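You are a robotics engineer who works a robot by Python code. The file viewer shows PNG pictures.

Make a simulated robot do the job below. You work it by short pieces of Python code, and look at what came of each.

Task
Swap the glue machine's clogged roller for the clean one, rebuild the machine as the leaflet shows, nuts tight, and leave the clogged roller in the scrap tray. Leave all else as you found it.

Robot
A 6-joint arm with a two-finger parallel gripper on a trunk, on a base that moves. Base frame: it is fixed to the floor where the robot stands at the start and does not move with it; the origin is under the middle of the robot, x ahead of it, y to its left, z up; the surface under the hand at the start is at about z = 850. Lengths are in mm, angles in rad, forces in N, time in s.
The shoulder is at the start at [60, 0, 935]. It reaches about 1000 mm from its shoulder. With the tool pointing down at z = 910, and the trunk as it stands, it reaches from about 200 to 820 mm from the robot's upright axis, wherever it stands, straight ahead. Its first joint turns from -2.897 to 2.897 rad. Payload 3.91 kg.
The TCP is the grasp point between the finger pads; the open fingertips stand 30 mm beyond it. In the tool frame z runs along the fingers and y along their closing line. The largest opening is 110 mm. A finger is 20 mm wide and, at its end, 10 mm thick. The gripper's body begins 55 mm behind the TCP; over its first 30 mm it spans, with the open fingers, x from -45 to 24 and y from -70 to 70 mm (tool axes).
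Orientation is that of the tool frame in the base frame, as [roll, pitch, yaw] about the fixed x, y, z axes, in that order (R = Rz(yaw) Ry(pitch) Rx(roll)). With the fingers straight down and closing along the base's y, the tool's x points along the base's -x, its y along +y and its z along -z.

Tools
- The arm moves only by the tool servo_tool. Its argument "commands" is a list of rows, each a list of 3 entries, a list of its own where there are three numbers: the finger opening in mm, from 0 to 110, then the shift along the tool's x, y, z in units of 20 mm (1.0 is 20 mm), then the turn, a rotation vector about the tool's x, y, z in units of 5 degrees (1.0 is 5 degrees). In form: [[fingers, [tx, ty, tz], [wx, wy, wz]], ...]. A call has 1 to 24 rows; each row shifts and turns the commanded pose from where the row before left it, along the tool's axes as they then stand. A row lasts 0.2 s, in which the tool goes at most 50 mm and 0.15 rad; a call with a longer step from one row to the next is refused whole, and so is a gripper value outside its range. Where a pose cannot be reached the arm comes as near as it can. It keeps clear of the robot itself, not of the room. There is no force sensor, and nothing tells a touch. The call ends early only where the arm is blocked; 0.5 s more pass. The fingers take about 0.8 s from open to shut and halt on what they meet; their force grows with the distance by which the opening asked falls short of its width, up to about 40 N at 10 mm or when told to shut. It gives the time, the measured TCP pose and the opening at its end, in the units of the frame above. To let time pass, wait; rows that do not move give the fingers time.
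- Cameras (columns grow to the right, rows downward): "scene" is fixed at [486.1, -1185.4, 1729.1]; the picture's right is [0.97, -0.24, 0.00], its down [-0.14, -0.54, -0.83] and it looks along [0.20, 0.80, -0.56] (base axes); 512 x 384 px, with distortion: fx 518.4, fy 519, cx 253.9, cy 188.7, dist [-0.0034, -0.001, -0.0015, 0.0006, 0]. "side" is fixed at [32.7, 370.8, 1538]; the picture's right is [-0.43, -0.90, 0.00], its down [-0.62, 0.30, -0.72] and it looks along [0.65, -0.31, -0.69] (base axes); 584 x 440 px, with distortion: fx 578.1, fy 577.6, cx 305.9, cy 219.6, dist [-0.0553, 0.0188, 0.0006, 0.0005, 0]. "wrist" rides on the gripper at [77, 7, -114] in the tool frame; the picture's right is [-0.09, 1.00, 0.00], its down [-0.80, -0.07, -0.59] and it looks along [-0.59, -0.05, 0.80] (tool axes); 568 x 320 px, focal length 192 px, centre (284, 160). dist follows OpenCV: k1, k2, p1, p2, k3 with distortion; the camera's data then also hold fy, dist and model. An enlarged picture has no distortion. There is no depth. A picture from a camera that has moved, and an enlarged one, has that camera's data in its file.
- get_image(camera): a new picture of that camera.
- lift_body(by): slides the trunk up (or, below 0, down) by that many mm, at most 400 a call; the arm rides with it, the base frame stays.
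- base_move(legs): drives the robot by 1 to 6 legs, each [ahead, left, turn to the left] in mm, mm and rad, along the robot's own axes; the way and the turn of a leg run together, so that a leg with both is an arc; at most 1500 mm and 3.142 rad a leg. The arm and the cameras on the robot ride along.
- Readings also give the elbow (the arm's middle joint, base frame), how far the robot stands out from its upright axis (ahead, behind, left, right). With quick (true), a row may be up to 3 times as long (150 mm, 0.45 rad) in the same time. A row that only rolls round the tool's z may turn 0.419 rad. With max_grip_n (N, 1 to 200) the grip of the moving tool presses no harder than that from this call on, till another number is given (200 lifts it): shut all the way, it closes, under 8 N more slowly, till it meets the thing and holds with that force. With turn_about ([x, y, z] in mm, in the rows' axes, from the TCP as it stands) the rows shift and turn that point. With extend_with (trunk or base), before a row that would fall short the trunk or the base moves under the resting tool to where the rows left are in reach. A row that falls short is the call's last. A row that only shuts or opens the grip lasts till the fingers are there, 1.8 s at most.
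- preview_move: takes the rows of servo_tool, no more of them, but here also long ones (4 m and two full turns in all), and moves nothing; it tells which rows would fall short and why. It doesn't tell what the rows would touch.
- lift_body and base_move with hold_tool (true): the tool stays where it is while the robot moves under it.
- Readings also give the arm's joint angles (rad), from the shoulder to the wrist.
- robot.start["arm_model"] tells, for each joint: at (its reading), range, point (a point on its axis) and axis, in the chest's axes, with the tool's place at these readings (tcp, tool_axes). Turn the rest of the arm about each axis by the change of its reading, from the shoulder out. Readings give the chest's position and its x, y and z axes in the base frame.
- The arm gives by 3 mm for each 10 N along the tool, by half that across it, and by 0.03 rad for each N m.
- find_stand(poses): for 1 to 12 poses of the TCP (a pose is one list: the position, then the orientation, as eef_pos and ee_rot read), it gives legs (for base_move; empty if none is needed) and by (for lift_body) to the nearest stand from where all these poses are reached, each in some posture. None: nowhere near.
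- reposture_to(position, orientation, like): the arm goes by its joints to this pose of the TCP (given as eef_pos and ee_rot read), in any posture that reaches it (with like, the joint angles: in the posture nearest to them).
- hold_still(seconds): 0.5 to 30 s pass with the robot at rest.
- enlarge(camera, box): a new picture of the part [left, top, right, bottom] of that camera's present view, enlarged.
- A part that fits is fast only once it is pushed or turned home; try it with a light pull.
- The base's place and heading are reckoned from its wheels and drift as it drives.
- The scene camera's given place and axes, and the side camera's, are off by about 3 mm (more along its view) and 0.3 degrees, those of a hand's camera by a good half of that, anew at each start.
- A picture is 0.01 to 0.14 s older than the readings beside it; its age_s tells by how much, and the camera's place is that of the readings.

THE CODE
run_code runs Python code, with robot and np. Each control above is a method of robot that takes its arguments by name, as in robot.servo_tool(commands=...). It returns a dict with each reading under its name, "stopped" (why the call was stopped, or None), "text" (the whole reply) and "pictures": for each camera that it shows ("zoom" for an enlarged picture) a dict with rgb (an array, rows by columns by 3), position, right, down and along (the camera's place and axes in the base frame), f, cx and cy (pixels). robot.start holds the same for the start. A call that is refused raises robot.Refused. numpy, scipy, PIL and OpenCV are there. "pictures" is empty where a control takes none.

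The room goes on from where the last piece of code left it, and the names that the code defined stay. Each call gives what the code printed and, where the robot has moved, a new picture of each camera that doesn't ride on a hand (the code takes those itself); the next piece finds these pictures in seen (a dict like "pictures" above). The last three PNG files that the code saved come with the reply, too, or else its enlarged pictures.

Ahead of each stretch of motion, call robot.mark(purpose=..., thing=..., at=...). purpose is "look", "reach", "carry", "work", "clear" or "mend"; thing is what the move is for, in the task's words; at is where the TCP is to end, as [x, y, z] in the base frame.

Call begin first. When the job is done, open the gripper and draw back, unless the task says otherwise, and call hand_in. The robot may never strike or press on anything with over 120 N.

Request:
begin()

```text
The code runs in /workdir/runs/start0.
time_s: 0.0
eef_pos: [477.7, -5.4, 1100.7]
ee_rot: [-3.14, -0.001, 3.142]
grip_width: 109.9
joint angles: [-0.141, 0.243, 0.0, 1.356, 0.0, 1.543, 0.141]
elbow: [115.6, 10.5, 1362.0]
trunk travel left (down, up): [-350.0, 190.0]
robot x, y, heading: [1.0, -0.5, 0.002]
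stands out: [523.0, 280.0, 280.0, 280.0]
chest position: [-0.8, 0.9, 935.3]
chest axes: [[1.0, 0.0001, -0.0002], [-0.0001, 1.0, -0.0006], [0.0002, 0.0006, 1.0]]
at 0 s; pictures: scene, side
```

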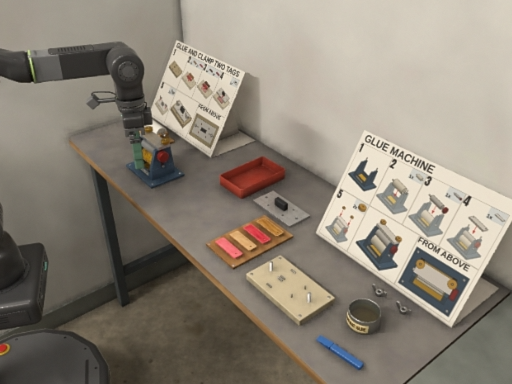

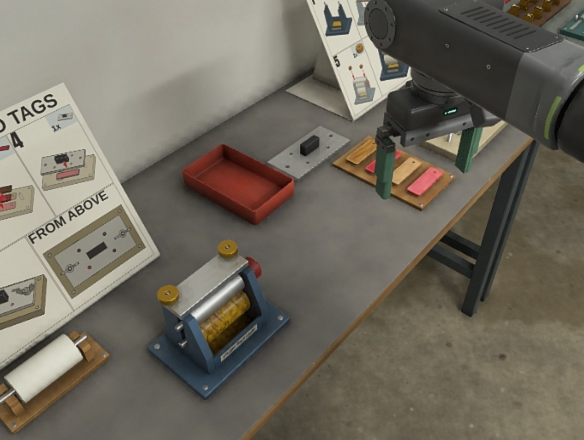

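```python
from PIL import Image
import cv2, json
print(robot.start.keys())
for k,v in robot.start.items():
    if k not in('pictures','text'): print(k,v)
for k,p in robot.start['pictures'].items(): print(k,{a:b for a,b in p.items() if a!='rgb'})
def save(p,n):
    Image.fromarray(p['rgb']).save(n)
a=robot.enlarge(camera='scene',box=[310,120,512,330]); save(a['pictures']['zoom'],'a.png')
print({k:v for k,v in a['pictures']['zoom'].items() if k!='rgb'},a['pictures']['zoom']['rgb'].shape)
a=robot.enlarge(camera='side',box=[135,225,305,405]); save(a['pictures']['zoom'],'b.png')
a=robot.get_image(camera='wrist'); save(a['pictures']['wrist'],'c.png'); print(a['text'])
```

```text
dict_keys(['stopped', 'text', 'time_s', 'eef_pos', 'ee_rot', 'grip_width', 'joint angles', 'elbow', 'trunk travel left (down, up)', 'robot x, y, heading', 'stands out', 'chest position', 'chest axes', 'pictures', 'arm_model'])
stopped None
time_s 0.0
eef_pos [477.7, -5.4, 1100.7]
ee_rot [-3.14, -0.001, 3.142]
grip_width 109.9
joint angles [-0.141, 0.243, 0.0, 1.356, 0.0, 1.543, 0.141]
elbow [115.6, 10.5, 1362.0]
trunk travel left (down, up) [-350.0, 190.0]
robot x, y, heading [1.0, -0.5, 0.002]
stands out [523.0, 280.0, 280.0, 280.0]
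chest position [-0.8, 0.9, 935.3]
chest axes [[1.0, 0.0001, -0.0002], [-0.0001, 1.0, -0.0006], [0.0002, 0.0006, 1.0]]
arm_model {'at': [-0.14172, 0.24225, 0.0, 1.35577, -0.00017, 1.54357, 0.1419], 'range': [[-2.86234, 2.86234], [-1.46608, 2.05949], [0.0, 0.0], [0.03491, 2.6529], [-2.86234, 2.86234], [-2.00713, 2.00713], [-3.00197, 3.00197]], 'point': [[59.9, -0.4, -179.9], [59.8, -0.5, 0.1], [90.4, 3.8, 125.3], [113.8, 6.9, 429.5], [226.5, 23.0, 376.4], [477.9, -6.8, 369.8], [478.0, -6.8, 299.8]], 'axis': [[0.0002, 0.0006, -1.0], [-0.1413, 0.99, 0.0005], [0.0, 0.0, 0.0], [-0.1413, 0.99, 0.0005], [0.9896, 0.1413, -0.0269], [-0.1413, 0.99, 0.0004], [0.0003, 0.0004, -1.0]], 'slides': [False, False, False, False, False, False, False], 'tcp': [478.0, -6.7, 164.8], 'tool_axes': [[-1.0, 0.0001, -0.0003], [0.0001, 1.0, 0.0004], [0.0003, 0.0004, -1.0]]}
scene {'position': array([  486.1, -1185.4,  1729.1]), 'right': array([ 0.9702, -0.2424,  0.    ]), 'down': array([-0.1354, -0.5419, -0.8295]), 'along': array([ 0.2011,  0.8047, -0.5586]), 'f': 518.4, 'cx': 253.9, 'cy': 188.7, 'fy': 519.0, 'dist': array([-0.0034, -0.001 , -0.0015,  0.0006,  0.    ]), 'model': 'radial', 'age_s': 0.122}
wrist {'position': array([4.0280e+02, 1.1000e+00, 1.2119e+03]), 'right': array([ 8.92e-02,  9.96e-01, -6.00e-04]), 'down': array([ 0.8005, -0.0713,  0.5951]), 'along': array([ 0.5926, -0.0536, -0.8037]), 'f': 192.3, 'cx': 284.0, 'cy': 160.0, 'age_s': 0.103}
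side {'position': array([  32.7,  370.8, 1538. ]), 'right': array([-0.4318, -0.902 ,  0.    ]), 'down': array([-0.6223,  0.2979, -0.7239]), 'along': array([ 0.6529, -0.3126, -0.6899]), 'f': 578.1, 'cx': 305.9, 'cy': 219.6, 'fy': 577.6, 'dist': array([-0.0553,  0.0188,  0.0006,  0.0005,  0.    ]), 'model': 'radial', 'age_s': 0.108}
{'position': array([  486.1, -1185.4,  1729.1]), 'right': array([ 0.9702, -0.2424,  0.    ]), 'down': array([-0.1354, -0.5419, -0.8295]), 'along': array([ 0.2011,  0.8047, -0.5586]), 'f': 947.2, 'cx': 29.3, 'cy': 125.3, 'age_s': 0.122} (384, 512, 3)
taken
at 0 s; pictures: a.png, b.png, c.png
```

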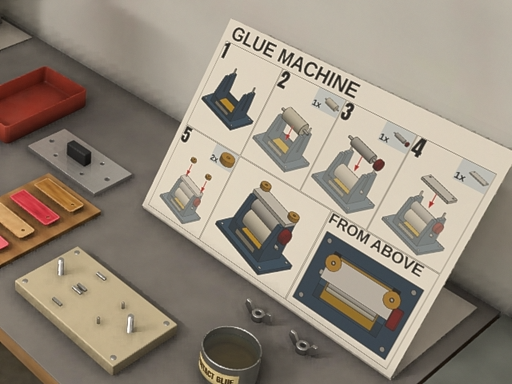

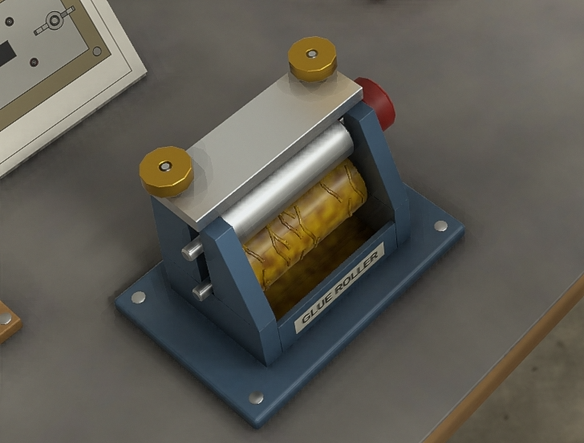

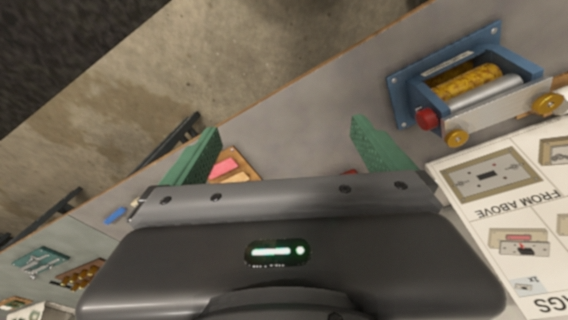

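```python
def zoom(cam,box,n=None,up=1):
    p=robot.enlarge(camera=cam,box=box)['pictures']['zoom']
    if n:
        im=Image.fromarray(p['rgb'])
        if up!=1: im=im.resize((int(im.width*up),int(im.height*up)),Image.LANCZOS)
        im.save(n)
    return p
zoom('scene',[340,140,440,215],'a.png',2)
zoom('scene',[405,170,505,245],'b.png',2)
zoom('scene',[320,190,420,280],'c.png',2)
```

```text
at 0 s; pictures: a.png, b.png, c.png
```

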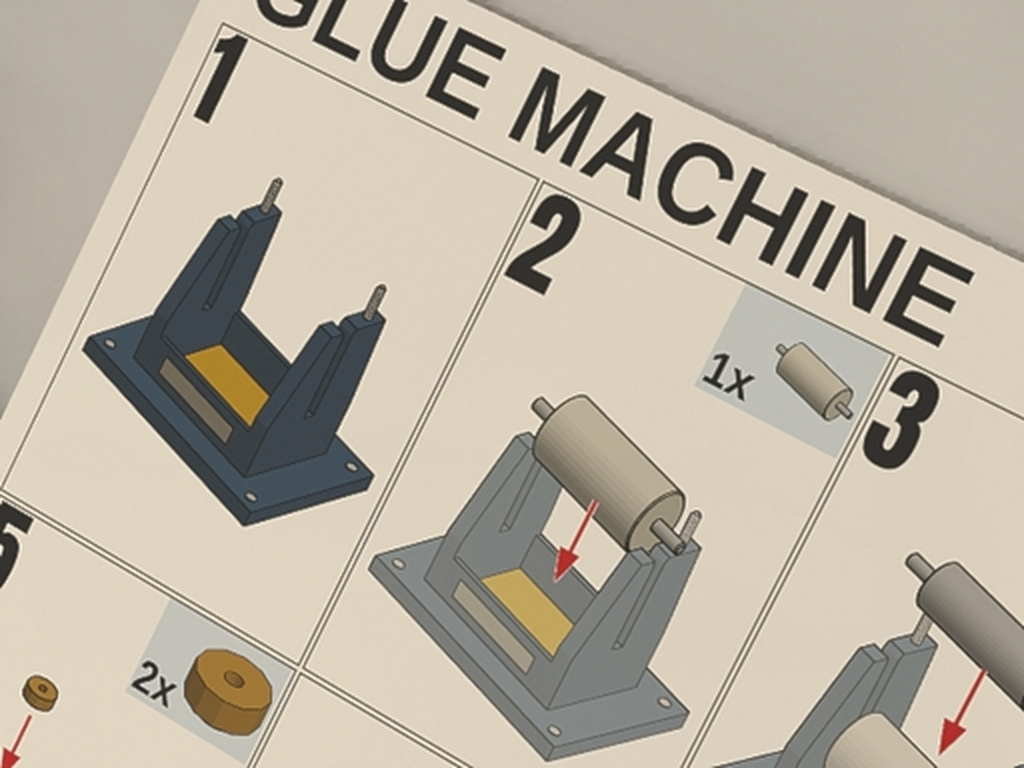

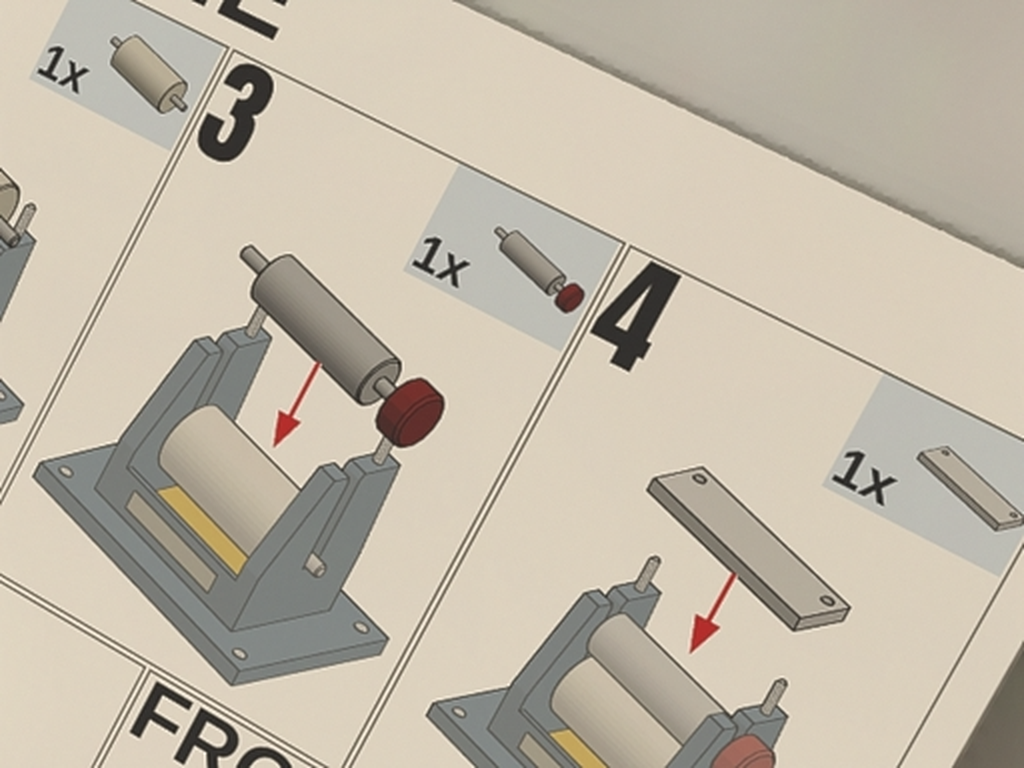

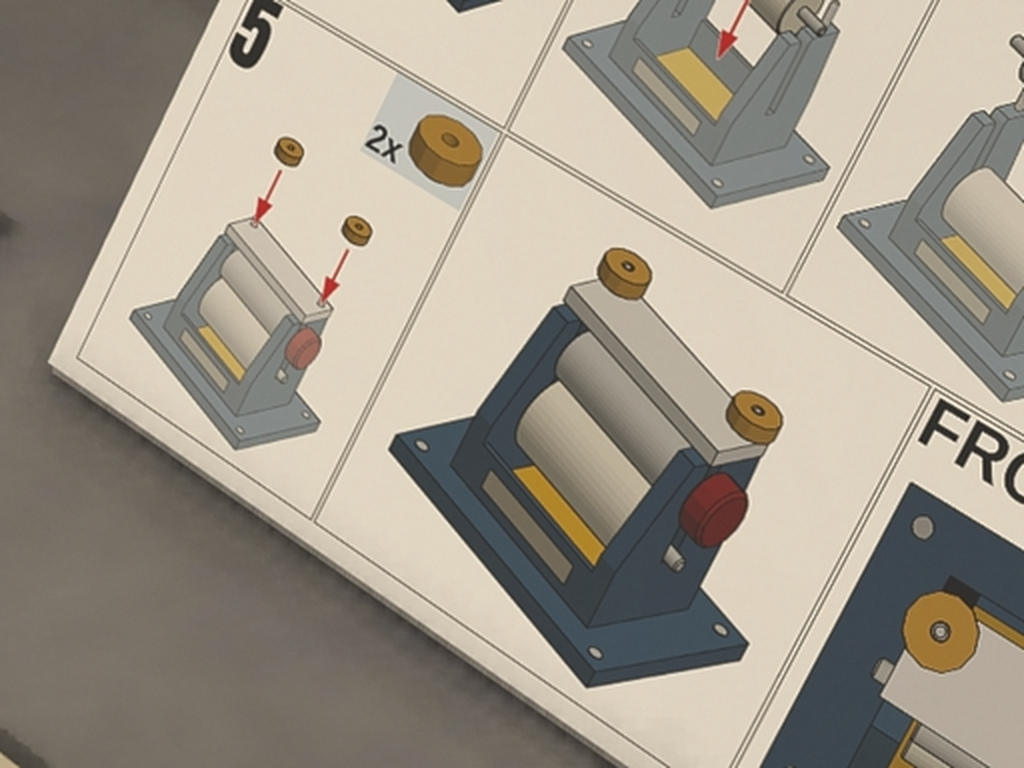

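```python
zoom('scene',[385,230,485,320],'a.png',2)
zoom('scene',[110,110,210,195],'b.png',2)
zoom('side',[0,320,130,440],'c.png',2)
```

```text
at 0 s; pictures: a.png, b.png, c.png
```

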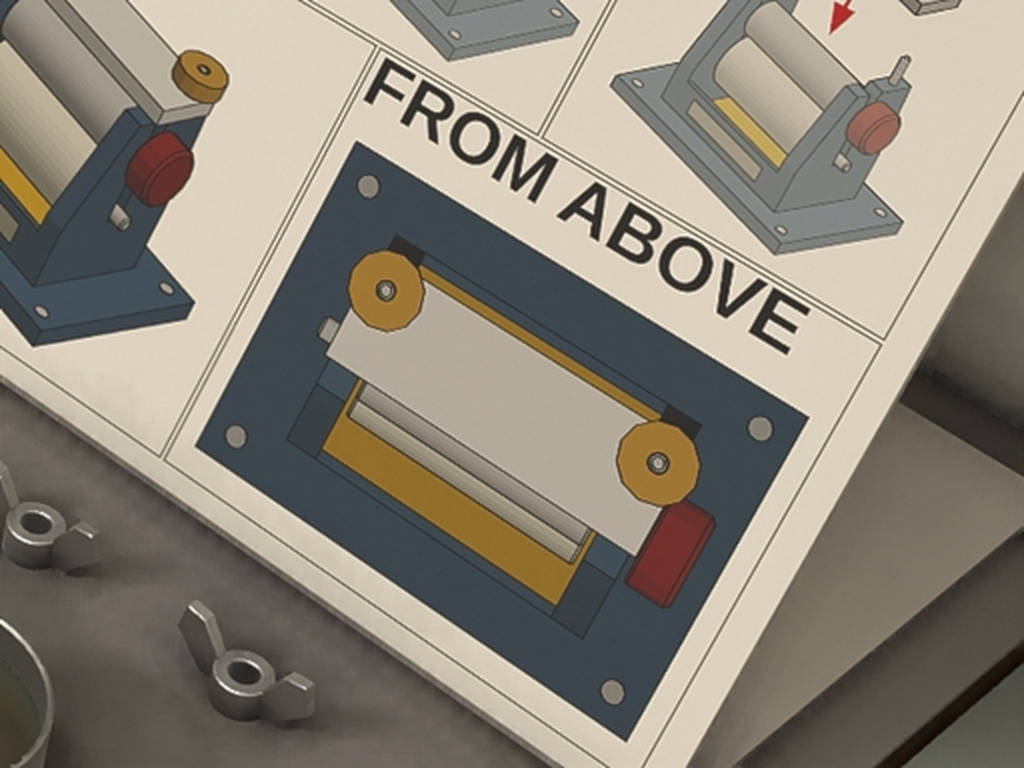

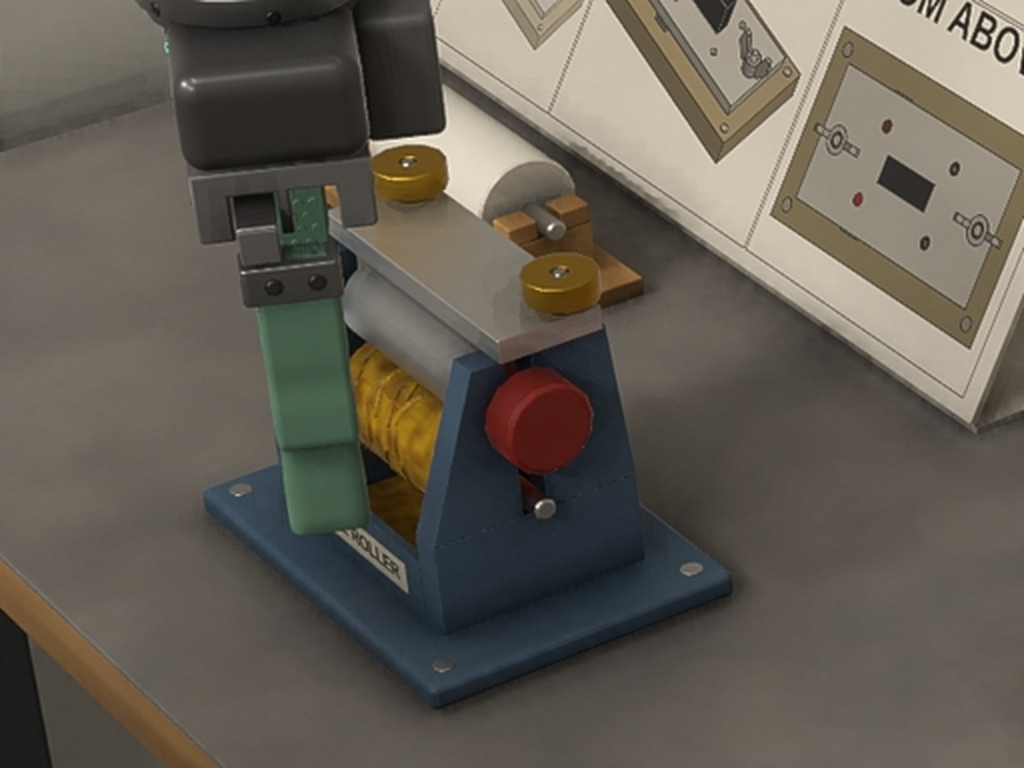

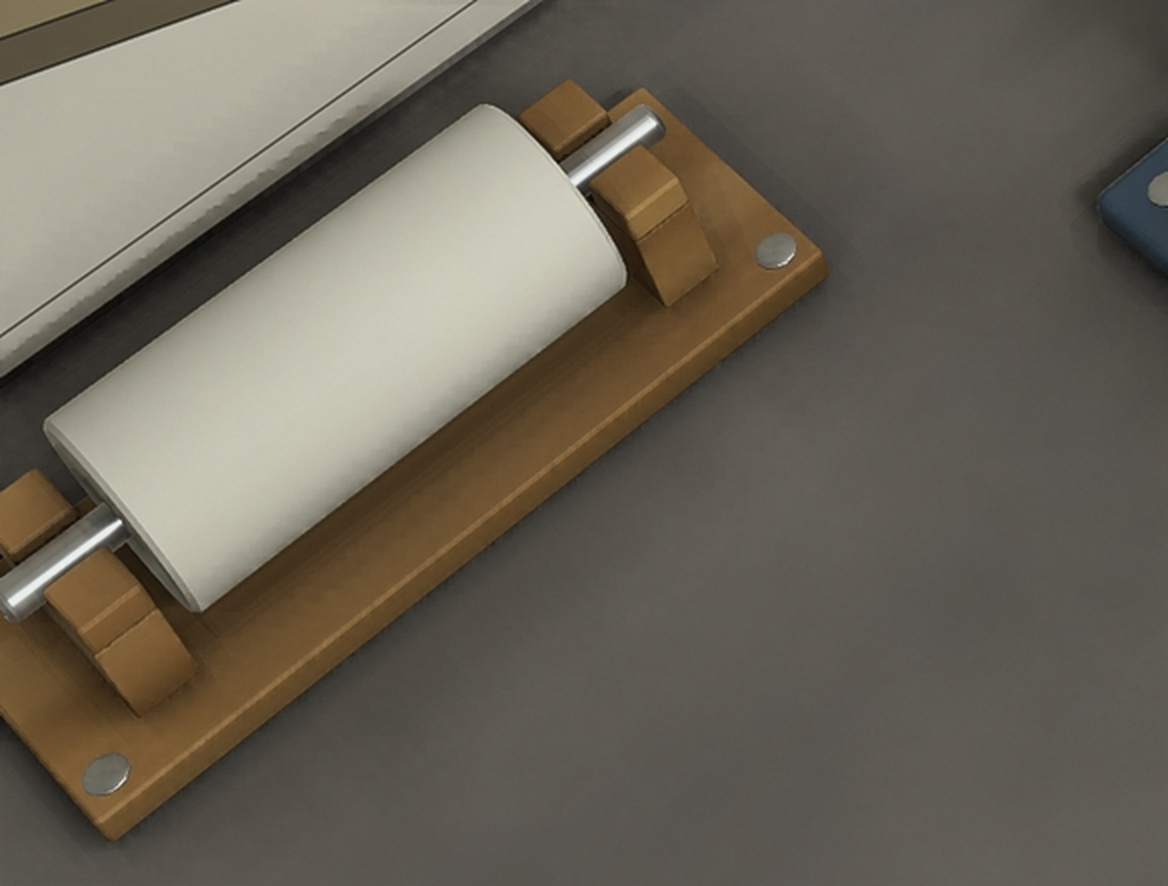

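```python
Z={}
Z['s1']=zoom('side',[135,230,305,405],'a.png',2)
Z['c1']=zoom('scene',[115,115,200,190],'b.png',2)
Z['w1']=zoom('wrist',[380,10,568,160],'c.png',2)
for k,p in Z.items(): print(k,p['rgb'].shape,p['f'],p['cx'],p['cy'],p['position'],p['along'])
```

```text
s1 (443, 584, 3) 1446.7 509.1 -26.2 [  32.7  370.8 1538. ] [ 0.6529 -0.3126 -0.6899]
c1 (384, 512, 3) 2658.8 750.6 377.1 [  486.1 -1185.4  1729.1] [ 0.2011  0.8047 -0.5586]
w1 (320, 568, 3) 410.2 -37.9 320.0 [4.0280e+02 1.1000e+00 1.2119e+03] [ 0.5926 -0.0536 -0.8037]
at 0 s; pictures: a.png, b.png, c.png
```

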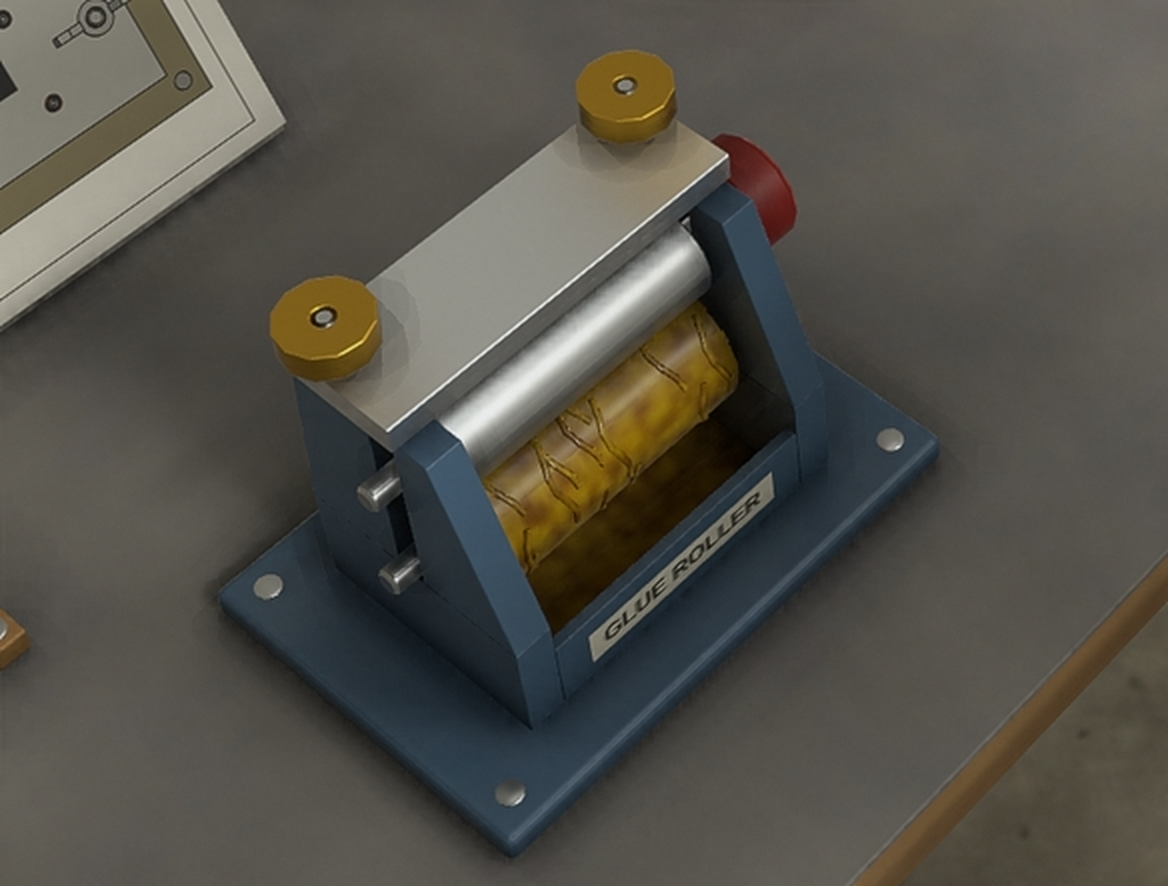

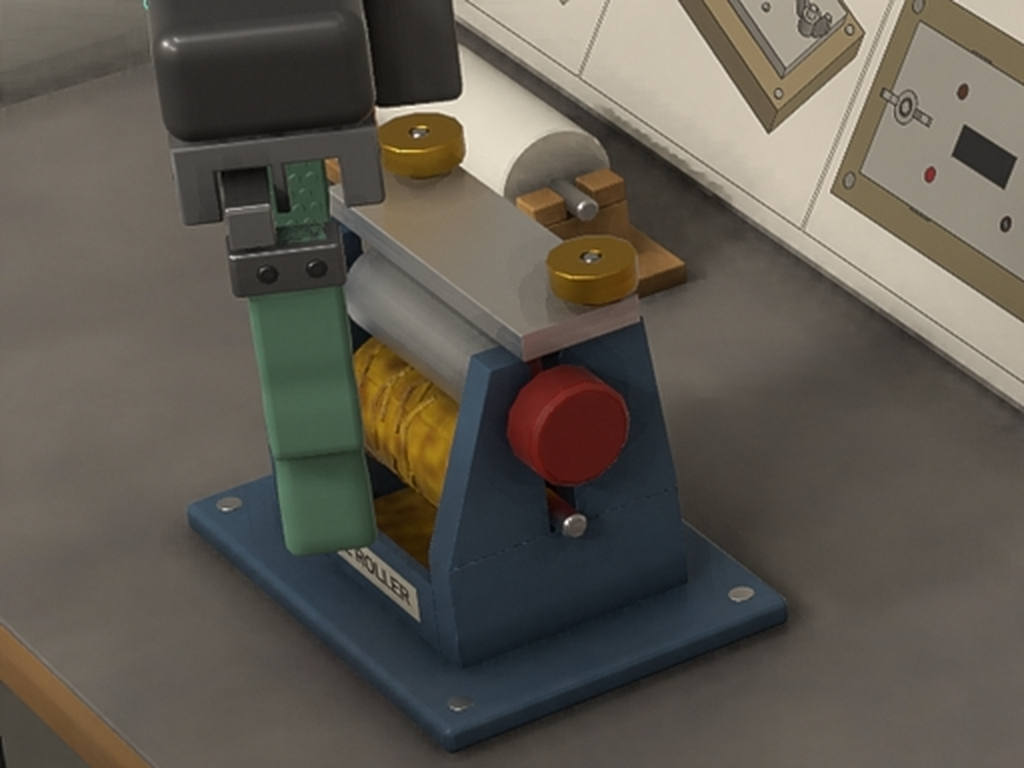

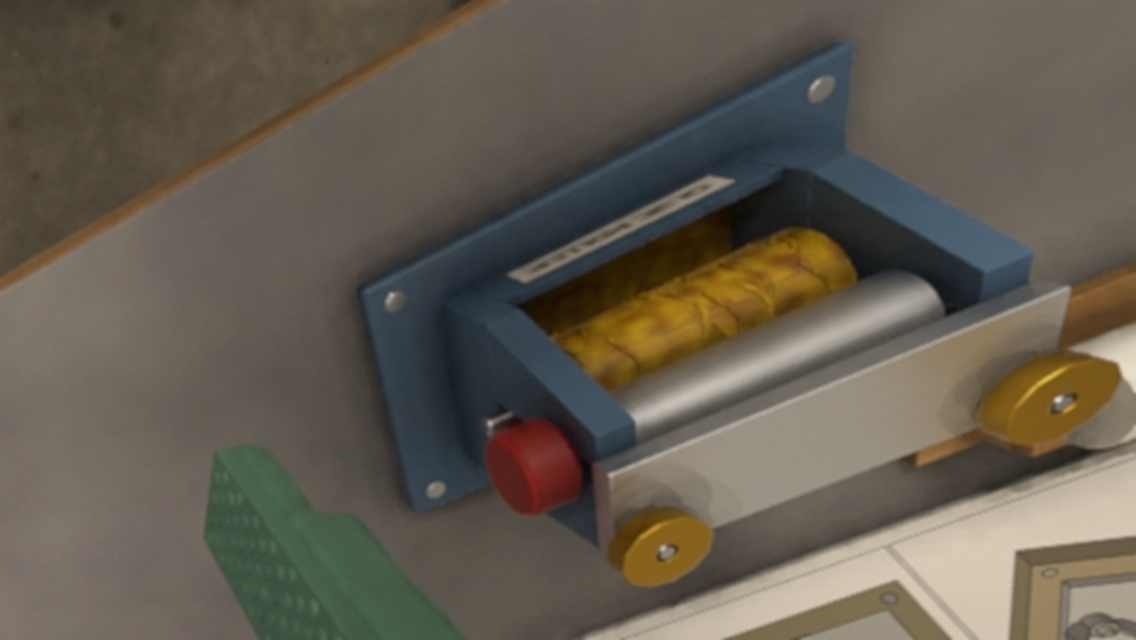

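```python
np.set_printoptions(precision=2,suppress=True,linewidth=150)
from scipy.spatial.transform import Rotation as Rot
from scipy.optimize import least_squares
def ray(p,u,v,s=2):
    u/=s;v/=s
    x=(u-p['cx'])/p['f']; y=(v-p['cy'])/p.get('fy',p['f'])
    if 'dist' in p:
        x,y=cv2.undistortPoints(np.array([[[x,y]]]),np.eye(3),np.array(p['dist']))[0,0]
    d=x*np.array(p['right'])+y*np.array(p['down'])+np.array(p['along'])
    return np.array(p['position']),d/np.linalg.norm(d)
def tri(*obs):
    A=np.zeros((3,3));b=np.zeros(3);rs=[]
    for o in obs:
        c,d=ray(*o);M=np.eye(3)-np.outer(d,d);A+=M;b+=M@c;rs.append((c,M))
    X=np.linalg.solve(A,b)
    return X,np.array([np.linalg.norm(M@(X-c)) for c,M in rs])
def onz(p,u,v,z,s=2):
    c,d=ray(p,u,v,s);return c+d*(z-c[2])/d[2]
def proj(p,X,s=2):
    d=np.array(X)-p['position'];z=d@p['along']
    return np.array([p['cx']+p['f']*(d@p['right'])/z,p['cy']+p['f']*(d@p['down'])/z])*s
s1,c1,w1=Z['s1'],Z['c1'],Z['w1']
F={'studL':[(s1,323,317),(c1,420,132),(w1,1062,403)],
'studR':[(s1,626,86),(c1,591,257),(w1,666,551)],
'scrFL':[(s1,510,792),(c1,229,504),(w1,821,88)],
'scrFR':[(s1,890,439),(c1,460,704),(w1,394,301)],
'scrBR':[(c1,740,594),(w1,436,489)],
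'plFR':[(s1,728,156),(c1,523,337),(w1,609,473)],
'plFL':[(s1,388,431),(w1,1070,287)],
}
for k,o in F.items():
    print(k,*tri(*o))
    if len(o)==3: print('   sc',*tri(o[0],o[1]),' sw',*tri(o[0],o[2]),' cw',*tri(o[1],o[2]))
```

```text
studL [520.56 328.7  971.54] [1.91 4.25 2.59]
   sc [520.71 328.07 969.92] [2.95 2.95]  sw [520.76 329.13 974.29] [0.07 0.07]  cw [520.3  331.17 969.35] [3.35 3.35]
studR [563.07 233.62 971.9 ] [1.64 3.79 2.6 ]
   sc [563.3  232.53 970.52] [2.52 2.52]  sw [562.5  233.99 975.07] [0.13 0.13]  cw [563.35 236.46 969.29] [3.02 3.02]
scrFL [446.8  320.09 852.54] [1.81 4.3  3.18]
   sc [446.69 318.8  851.01] [2.79 2.79]  sw [447.02 320.15 856.54] [0.54 0.54]  cw [446.57 331.7  842.76] [2.73 2.73]
scrFR [508.25 184.67 852.66] [1.8  3.95 3.17]
   sc [507.95 182.91 851.72] [2.51 2.51]  sw [507.77 185.08 857.35] [0.75 0.75]  cw [508.55 189.5  847.33] [2.88 2.88]
scrBR [597.98 229.15 849.63] [3.25 3.25]
plFR [539.66 214.7  958.16] [1.59 3.67 2.8 ]
   sc [539.97 213.3  956.79] [2.31 2.31]  sw [538.76 215.01 961.87] [0.24 0.24]  cw [540.33 219.27 954.13] [2.81 2.81]
plFL [490.39 323.7  961.49] [0.43 0.43]
at 0 s; pictures: none, as the robot has not moved
```

```python
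import time
Z['tray_s']=zoom('side',[170,130,310,235],'a.png',2)
Z['tray_c']=zoom('scene',[205,140,305,215],'b.png',2)
Z['s2']=zoom('side',[150,275,245,365],'c.png',2)
```

```text
at 0 s; pictures: a.png, b.png, c.png
```

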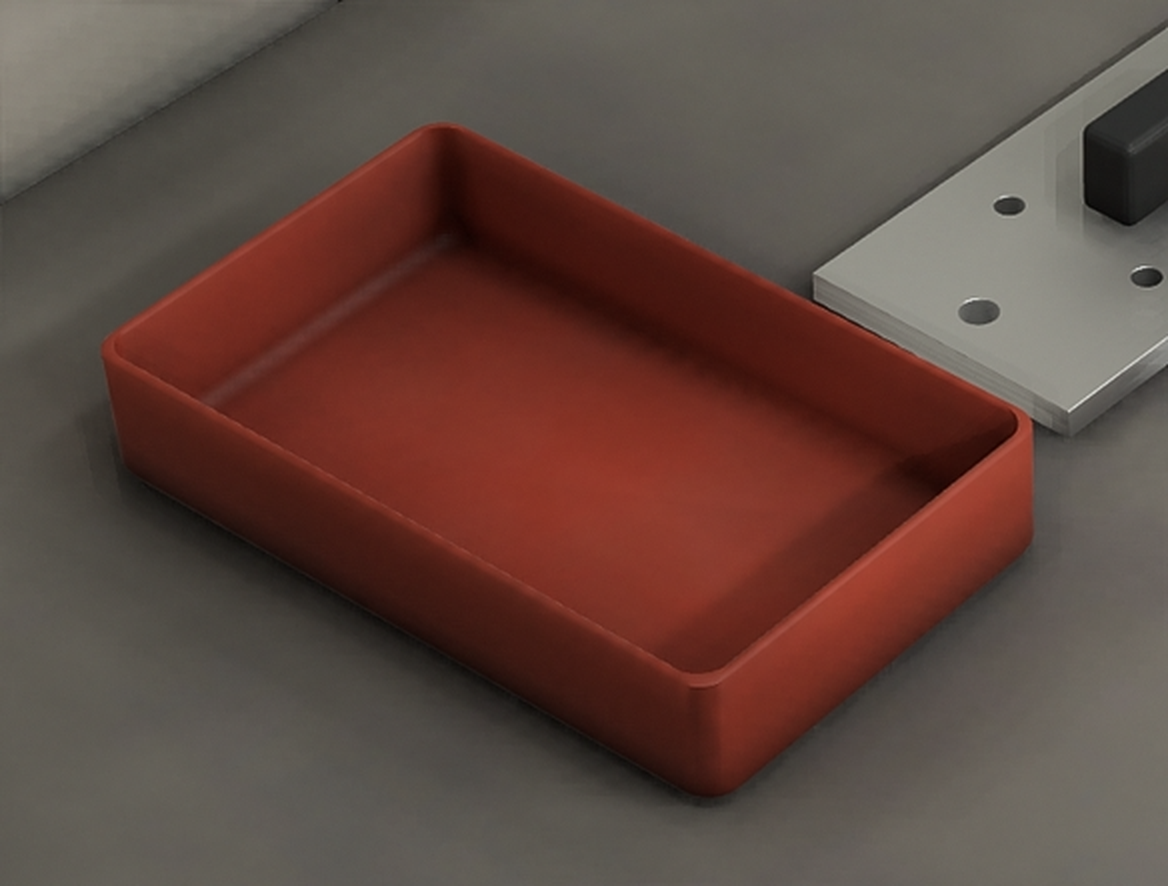

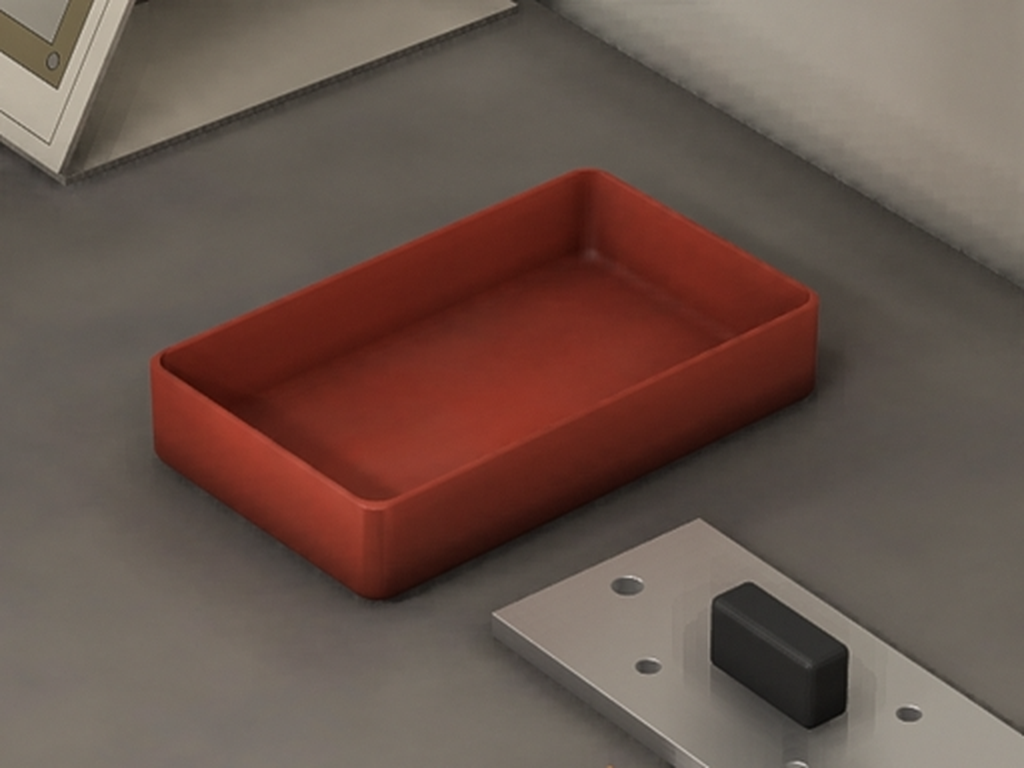

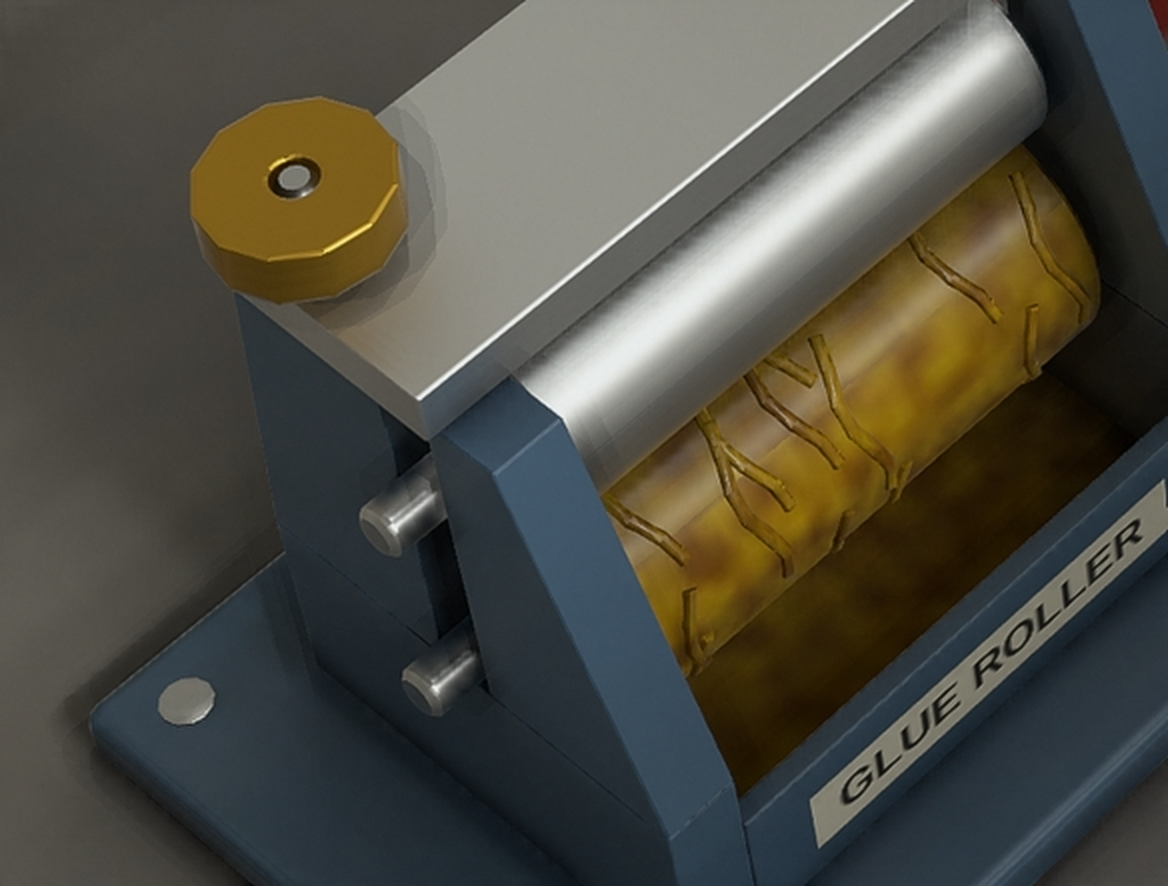

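```python
Z['g_s']=zoom('side',[365,100,495,205],'a.png',2)
Z['g_c']=zoom('scene',[100,95,185,180],'b.png',2)
Z['g_w']=zoom('wrist',[140,90,440,260],'c.png',2)
```

```text
at 0 s; pictures: a.png, b.png, c.png
```

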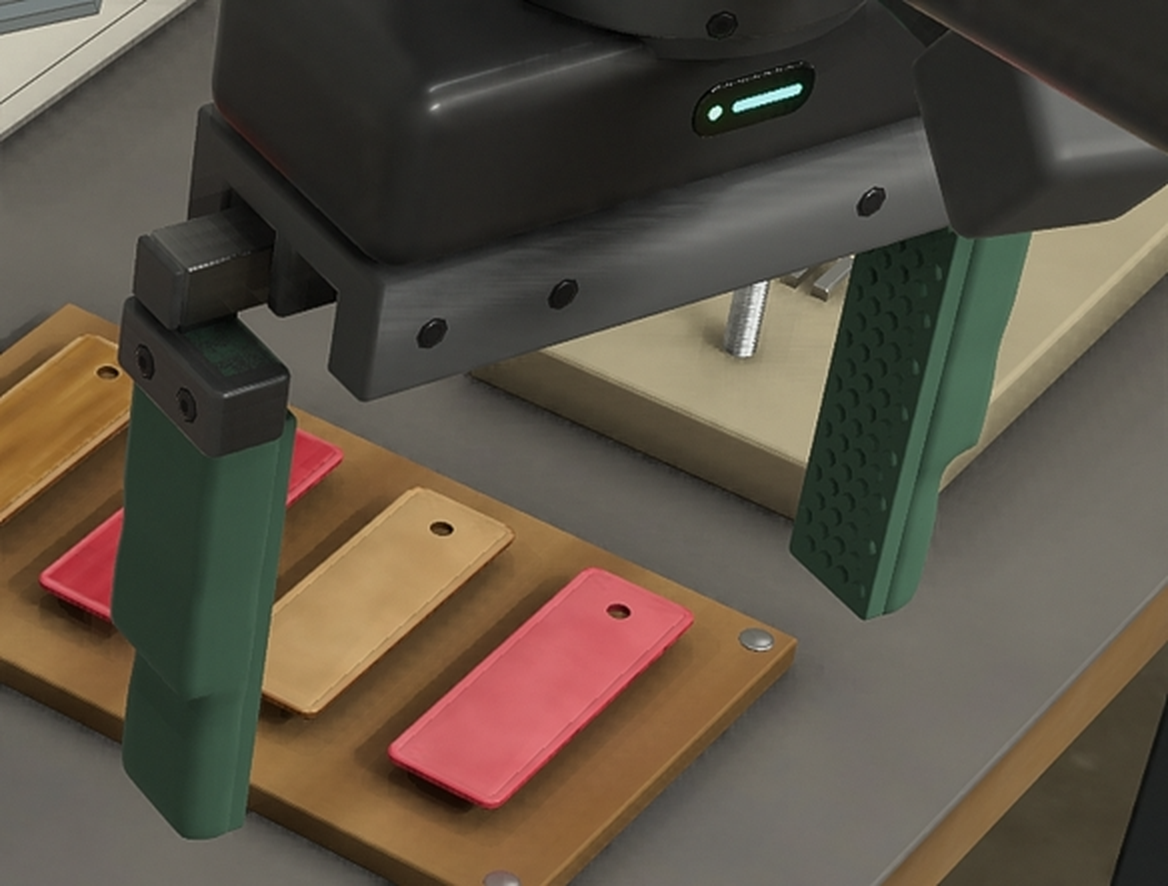

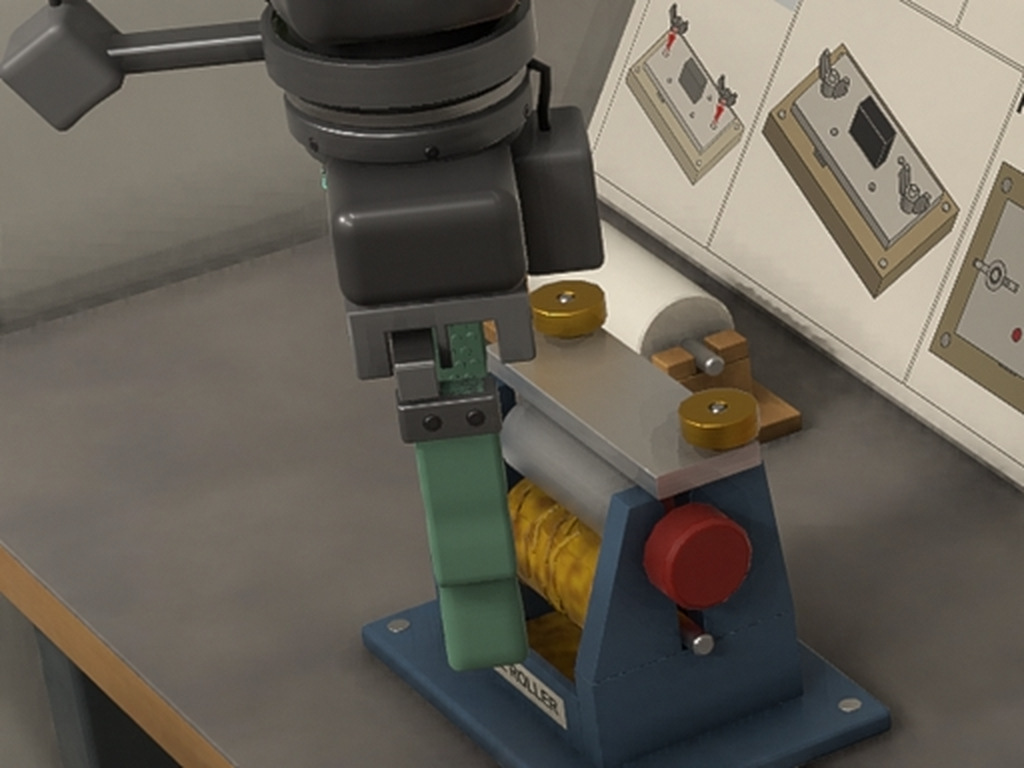

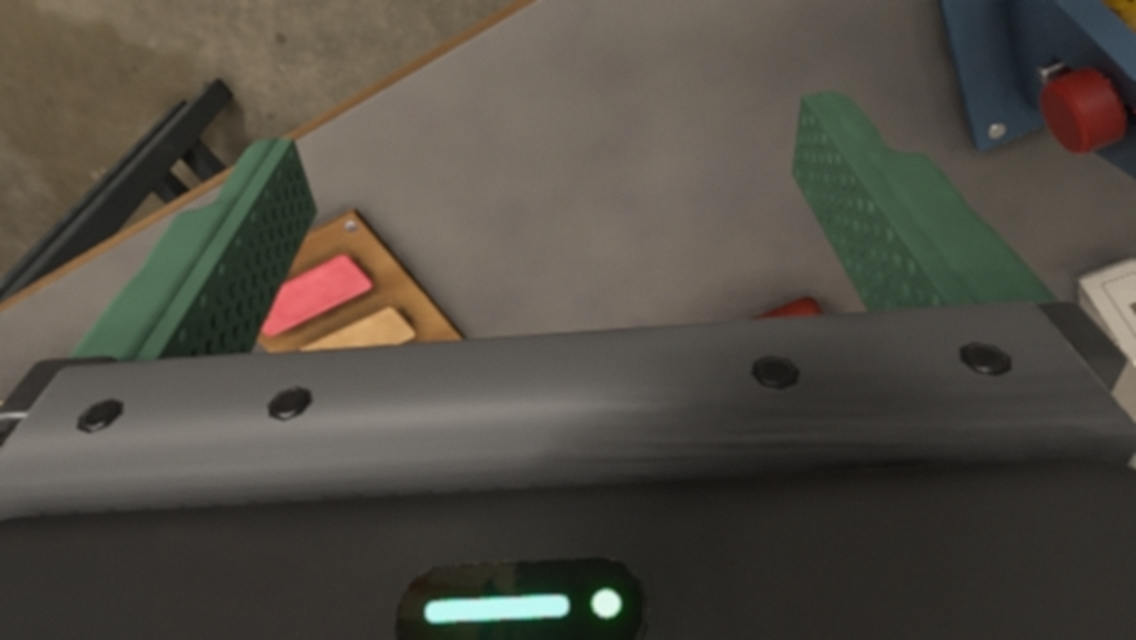

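```python
def pose(r): return np.array(r['eef_pos'],float),Rot.from_euler('xyz',r['ee_rot']).as_matrix()
P0,R0=pose(robot.start)
for k,p in Z.items():
    p['cam']={32:'side',486:'scene',402:'wrist'}[int(p['position'][0])]; p['P']=P0; p['R']=R0
def zoom(cam,box,n=None,up=2):
    r=robot.enlarge(camera=cam,box=[int(round(b)) for b in box]); p=r['pictures']['zoom']; p['cam']=cam
    rr=r if 'eef_pos' in r else LAST[0]
    p['P'],p['R']=pose(rr); p['g']=rr['grip_width']
    if n:
        im=Image.fromarray(p['rgb'])
        if up!=1: im=im.resize((int(im.width*up),int(im.height*up)),Image.LANCZOS)
        im.save(n)
    return p
LAST=[robot.start]
print(robot.enlarge(camera='side',box=[0,0,100,100]).keys())
CAL={c:np.zeros(6) for c in('side','scene','wrist')}
def camcor(p,cal=None):
    cal=CAL if cal is None else cal
    d=cal[p['cam']]
    M=np.array([p['right'],p['down'],p['along']]).T
    U,_,Vt=np.linalg.svd(M);M=U@Vt
    return np.array(p['position'])+M@d[:3], M@Rot.from_rotvec(np.radians(d[3:])).as_matrix()
def proj(p,X,s=2,cal=None):
    c,M=camcor(p,cal); d=(np.array(X,float)-c)@M
    return np.stack([p['cx']+p['f']*d[...,0]/d[...,2],p['cy']+p['f']*d[...,1]/d[...,2]],-1)*s
def ray(p,u,v,s=2):
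    c,M=camcor(p); d=M@np.array([(u/s-p['cx'])/p['f'],(v/s-p['cy'])/p['f'],1]); return c,d/np.linalg.norm(d)
gs,gc,gw,ts,tc,s2=[Z[k] for k in('g_s','g_c','g_w','tray_s','tray_c','s2')]
W=dict(F)
W['studL']=W['studL']+[(s2,294,178)]
W['plFL']=W['plFL']+[(s2,420,399)]
W['scrBL']=[(s1,268,586),(s2,187,700)]
W['hole1']=[(ts,979,311),(tc,627,585)]
W['hole2']=[(ts,1009,205),(tc,648,665)]
W['plc1']=[(ts,814,273),(tc,698,519)]
W['plc2']=[(ts,1069,410),(tc,492,613)]
W['tagscr']=[(gs,756,638),(gw,350,226)]
W['scrBR']=W['scrBR']+[(gw,996,131)]
T={'r1':[(gs,431,332),(gw,985,358)],'r2':[(gs,563,293),(gw,775,372)],'r3':[(gs,871,201),(gw,290,403)],'r4':[(gw,100,415)],'led':[(gs,715,113),(gw,606,603)]}
K=[((10,-55,30),gs,866,621),((-10,-55,30),gs,789,552),((10,-55,30),gw,294,138),((-10,-55,30),gw,318,212),((10,55,30),gw,801,96),((-10,55,30),gw,792,172)]
for X,p,u,v in K: print(X,p['cam'],proj(p,P0+R0@np.array(X)),u,v)
for k,o in T.items():
    if len(o)>1: X,e=tri(*o); print(k,(X-P0)@R0,e)
```

```text
dict_keys(['stopped', 'text', '4.26 times; it has an f, cx and cy of its own', 'pictures'])
(10, -55, 30) side [851.45 610.52] 866 621
(-10, -55, 30) side [773.42 537.84] 789 552
(10, -55, 30) wrist [286.75 134.69] 294 138
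(-10, -55, 30) wrist [312.9  213.19] 318 212
(10, 55, 30) wrist [807.75  91.  ] 801 96
(-10, 55, 30) wrist [796.48 175.53] 792 172
r1 [ 23.27  43.66 -61.35] [0.06 0.06]
r2 [ 24.26  23.64 -62.22] [0.06 0.06]
r3 [ 32.4  -18.72 -69.65] [0.35 0.35]
led [ 27.08   6.   -86.16] [0.69 0.69]
at 0 s; pictures: 020_zoom.png
```

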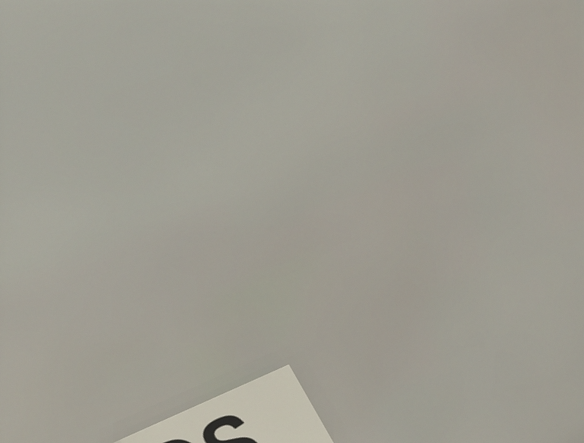

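```python
PICS={}
def bundle(W,T,K,verbose=True,posesig=(0.35,0.06)):
    wk=[k for k in W if len(W[k])>1]
    cams=['side','scene','wrist']
    # poses: a small correction for every distinct wrist pose
    key=lambda p:tuple(np.round(p['P'],1))
    ps=sorted({key(o[0]) for k in wk for o in W[k] if o[0]['cam']=='wrist'}|{key(k[1]) for k in K}|{key(o[0]) for k in T for o in T[k]})
    x0=np.r_[np.concatenate([CAL[c] for c in cams]),24,45,24,-62,24,6,-84,np.zeros(6*len(ps)),np.concatenate([tri(*W[k])[0] for k in wk])]
    n0=25+6*len(ps)
    def res(x):
        cal={c:x[6*i:6*i+6] for i,c in enumerate(cams)}
        r=[]
        for c in cams:
            s=0.6 if c=='wrist' else 1
            r+=list(cal[c]/(np.array([2,2,4,.25,.25,.25])*s))
        dp={k:x[25+6*i:31+6*i] for i,k in enumerate(ps)}
        for k in ps: r+=list(dp[k][:3]/posesig[0])+list(dp[k][3:]/posesig[1])
        RR={k:Rot.from_rotvec(np.radians(dp[k][3:])).as_matrix() for k in ps}
        def wobs(p,X,u,v,sg):
            if p['cam']=='wrist':
                k=key(p); X=p['P']+RR[k].T@(X-p['P']-dp[k][:3])
            return list((proj(p,X,2,cal)-[u,v])/sg)
        def tobs(p,Xt,u,v,sg):
            k=key(p)
            X=p['P']+p['R']@np.array(Xt) if p['cam']=='wrist' else p['P']+dp[k][:3]+RR[k]@p['R']@np.array(Xt)
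            return list((proj(p,X,2,cal)-[u,v])/sg)
        a,b,c,d=x[18:22]
        TP={'r1':(a,b,d),'r2':(a,c,d),'r3':(a,-c,d),'r4':(a,-b,d),'led':x[22:25]}
        for k in T:
            for p,u,v in T[k]: r+=tobs(p,TP[k],u,v,1.5)
        for X,p,u,v in K: r+=tobs(p,X,u,v,2.5)
        for i,k in enumerate(wk):
            for p,u,v in W[k]: r+=wobs(p,x[n0+3*i:n0+3*i+3],u,v,1.2)
        return np.array(r)
    s=least_squares(res,x0,loss='soft_l1',f_scale=2)
    x=s.x
    for i,c in enumerate(cams): CAL[c]=x[6*i:6*i+6].copy()
    out={k:x[n0+3*i:n0+3*i+3] for i,k in enumerate(wk)}
    if verbose:
        cov=np.sqrt(np.diag(np.linalg.inv(s.jac.T@s.jac)))
        print('cost',s.cost,len(s.fun),'max',np.abs(s.fun).max());print(CAL);print(x[18:25])
        for i,k in enumerate(wk): print(k,out[k],cov[n0+3*i:n0+3*i+3],tri(*W[k])[1])
    return out
PT=bundle(W,T,K)
```

```text
code9:41: RuntimeWarning: invalid value encountered in sqrt
  cov=np.sqrt(np.diag(np.linalg.inv(s.jac.T@s.jac)))
cost 931.6470878388417 122 max 50.73728262610213
{'side': array([0., 0., 0., 0., 0., 0.]), 'scene': array([0., 0., 0., 0., 0., 0.]), 'wrist': array([0., 0., 0., 0., 0., 0.])}
[ 24.  45.  24. -62.  24.   6. -84.]
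studL [520.87 328.71 971.92] [1.46 1.07 2.24] [1.43 4.67 2.23 1.39]
studR [563.05 233.62 971.93] [1.5  1.08 2.21] [1.63 3.78 2.58]
scrFL [446.79 320.09 852.58] [1.32 1.15 3.17] [1.8  4.29 3.17]
scrFR [508.24 184.68 852.7 ] [1.5  1.14 3.04] [1.79 3.94 3.16]
scrBR [598.73 229.01 850.68] [2.92 3.32 5.27] [4.36 2.15 2.25]
plFR [539.65 214.71 958.19] [1.41 1.04 2.31] [1.58 3.66 2.78]
plFL [490.29 323.63 961.44] [1.17 0.97 1.62] [0.3  0.56 0.27]
scrBL [  32.7  370.8 1538. ] [0.11 0.02 0.27] [0. 0.]
hole1 [827.98  28.36 851.54] [1.87 1.54 2.25] [1.51 1.51]
hole2 [837.75   6.59 852.01] [18.44 20.12 30.54] [17.04 17.04]
plc1 [857.46  56.85 851.2 ] [1.96 1.59 2.36] [1.68 1.68]
plc2 [786.92  24.65 851.3 ] [1.82 1.54 2.28] [1.66 1.66]
tagscr [ 501.51  -65.59 1044.04] [20.97 14.17 24.98] [7.17 7.17]
at 0 s; pictures: none, as the robot has not moved
```

```python
for k in('scrBL','hole2','tagscr'): W.pop(k)
PT=bundle(W,T,K)
```

```text
cost 11.677200026087256 110 max 1.9064202735586215
{'side': array([-0.33,  0.59, -1.55,  0.11, -0.15, -0.18]), 'scene': array([-0.53, -0.47,  3.04,  0.31, -0.01,  0.07]), 'wrist': array([ 0.18,  0.9 , -4.58,  0.03, -0.06, -0.01])}
[ 22.59  45.87  25.15 -62.96  24.12   6.48 -86.93]
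studL [519.67 331.41 976.57] [0.96 1.22 1.12] [0.05 0.04 0.04 0.04]
studR [562.39 236.47 976.72] [0.95 0.96 1.07] [0.06 0.1  0.15]
scrFL [445.69 321.88 858.99] [0.95 1.28 1.45] [0.07 0.05 0.02]
scrFR [507.18 186.89 858.87] [0.92 0.92 1.32] [0.33 0.27 0.08]
scrBR [596.09 227.17 859.62] [1.07 1.17 1.39] [0.12 0.28 0.3 ]
plFR [538.89 217.42 963.21] [0.91 0.92 1.08] [0.15 0.34 0.41]
plFL [489.05 325.8  963.8 ] [0.91 1.2  1.13] [0.16 0.28 0.13]
hole1 [827.34  33.48 857.33] [1.46 1.   1.4 ] [0.09 0.09]
plc1 [856.79  61.97 857.  ] [1.55 1.06 1.45] [0.03 0.03]
plc2 [786.32  29.72 857.19] [1.36 0.95 1.35] [0.07 0.07]
at 0 s; pictures: none, as the robot has not moved
```

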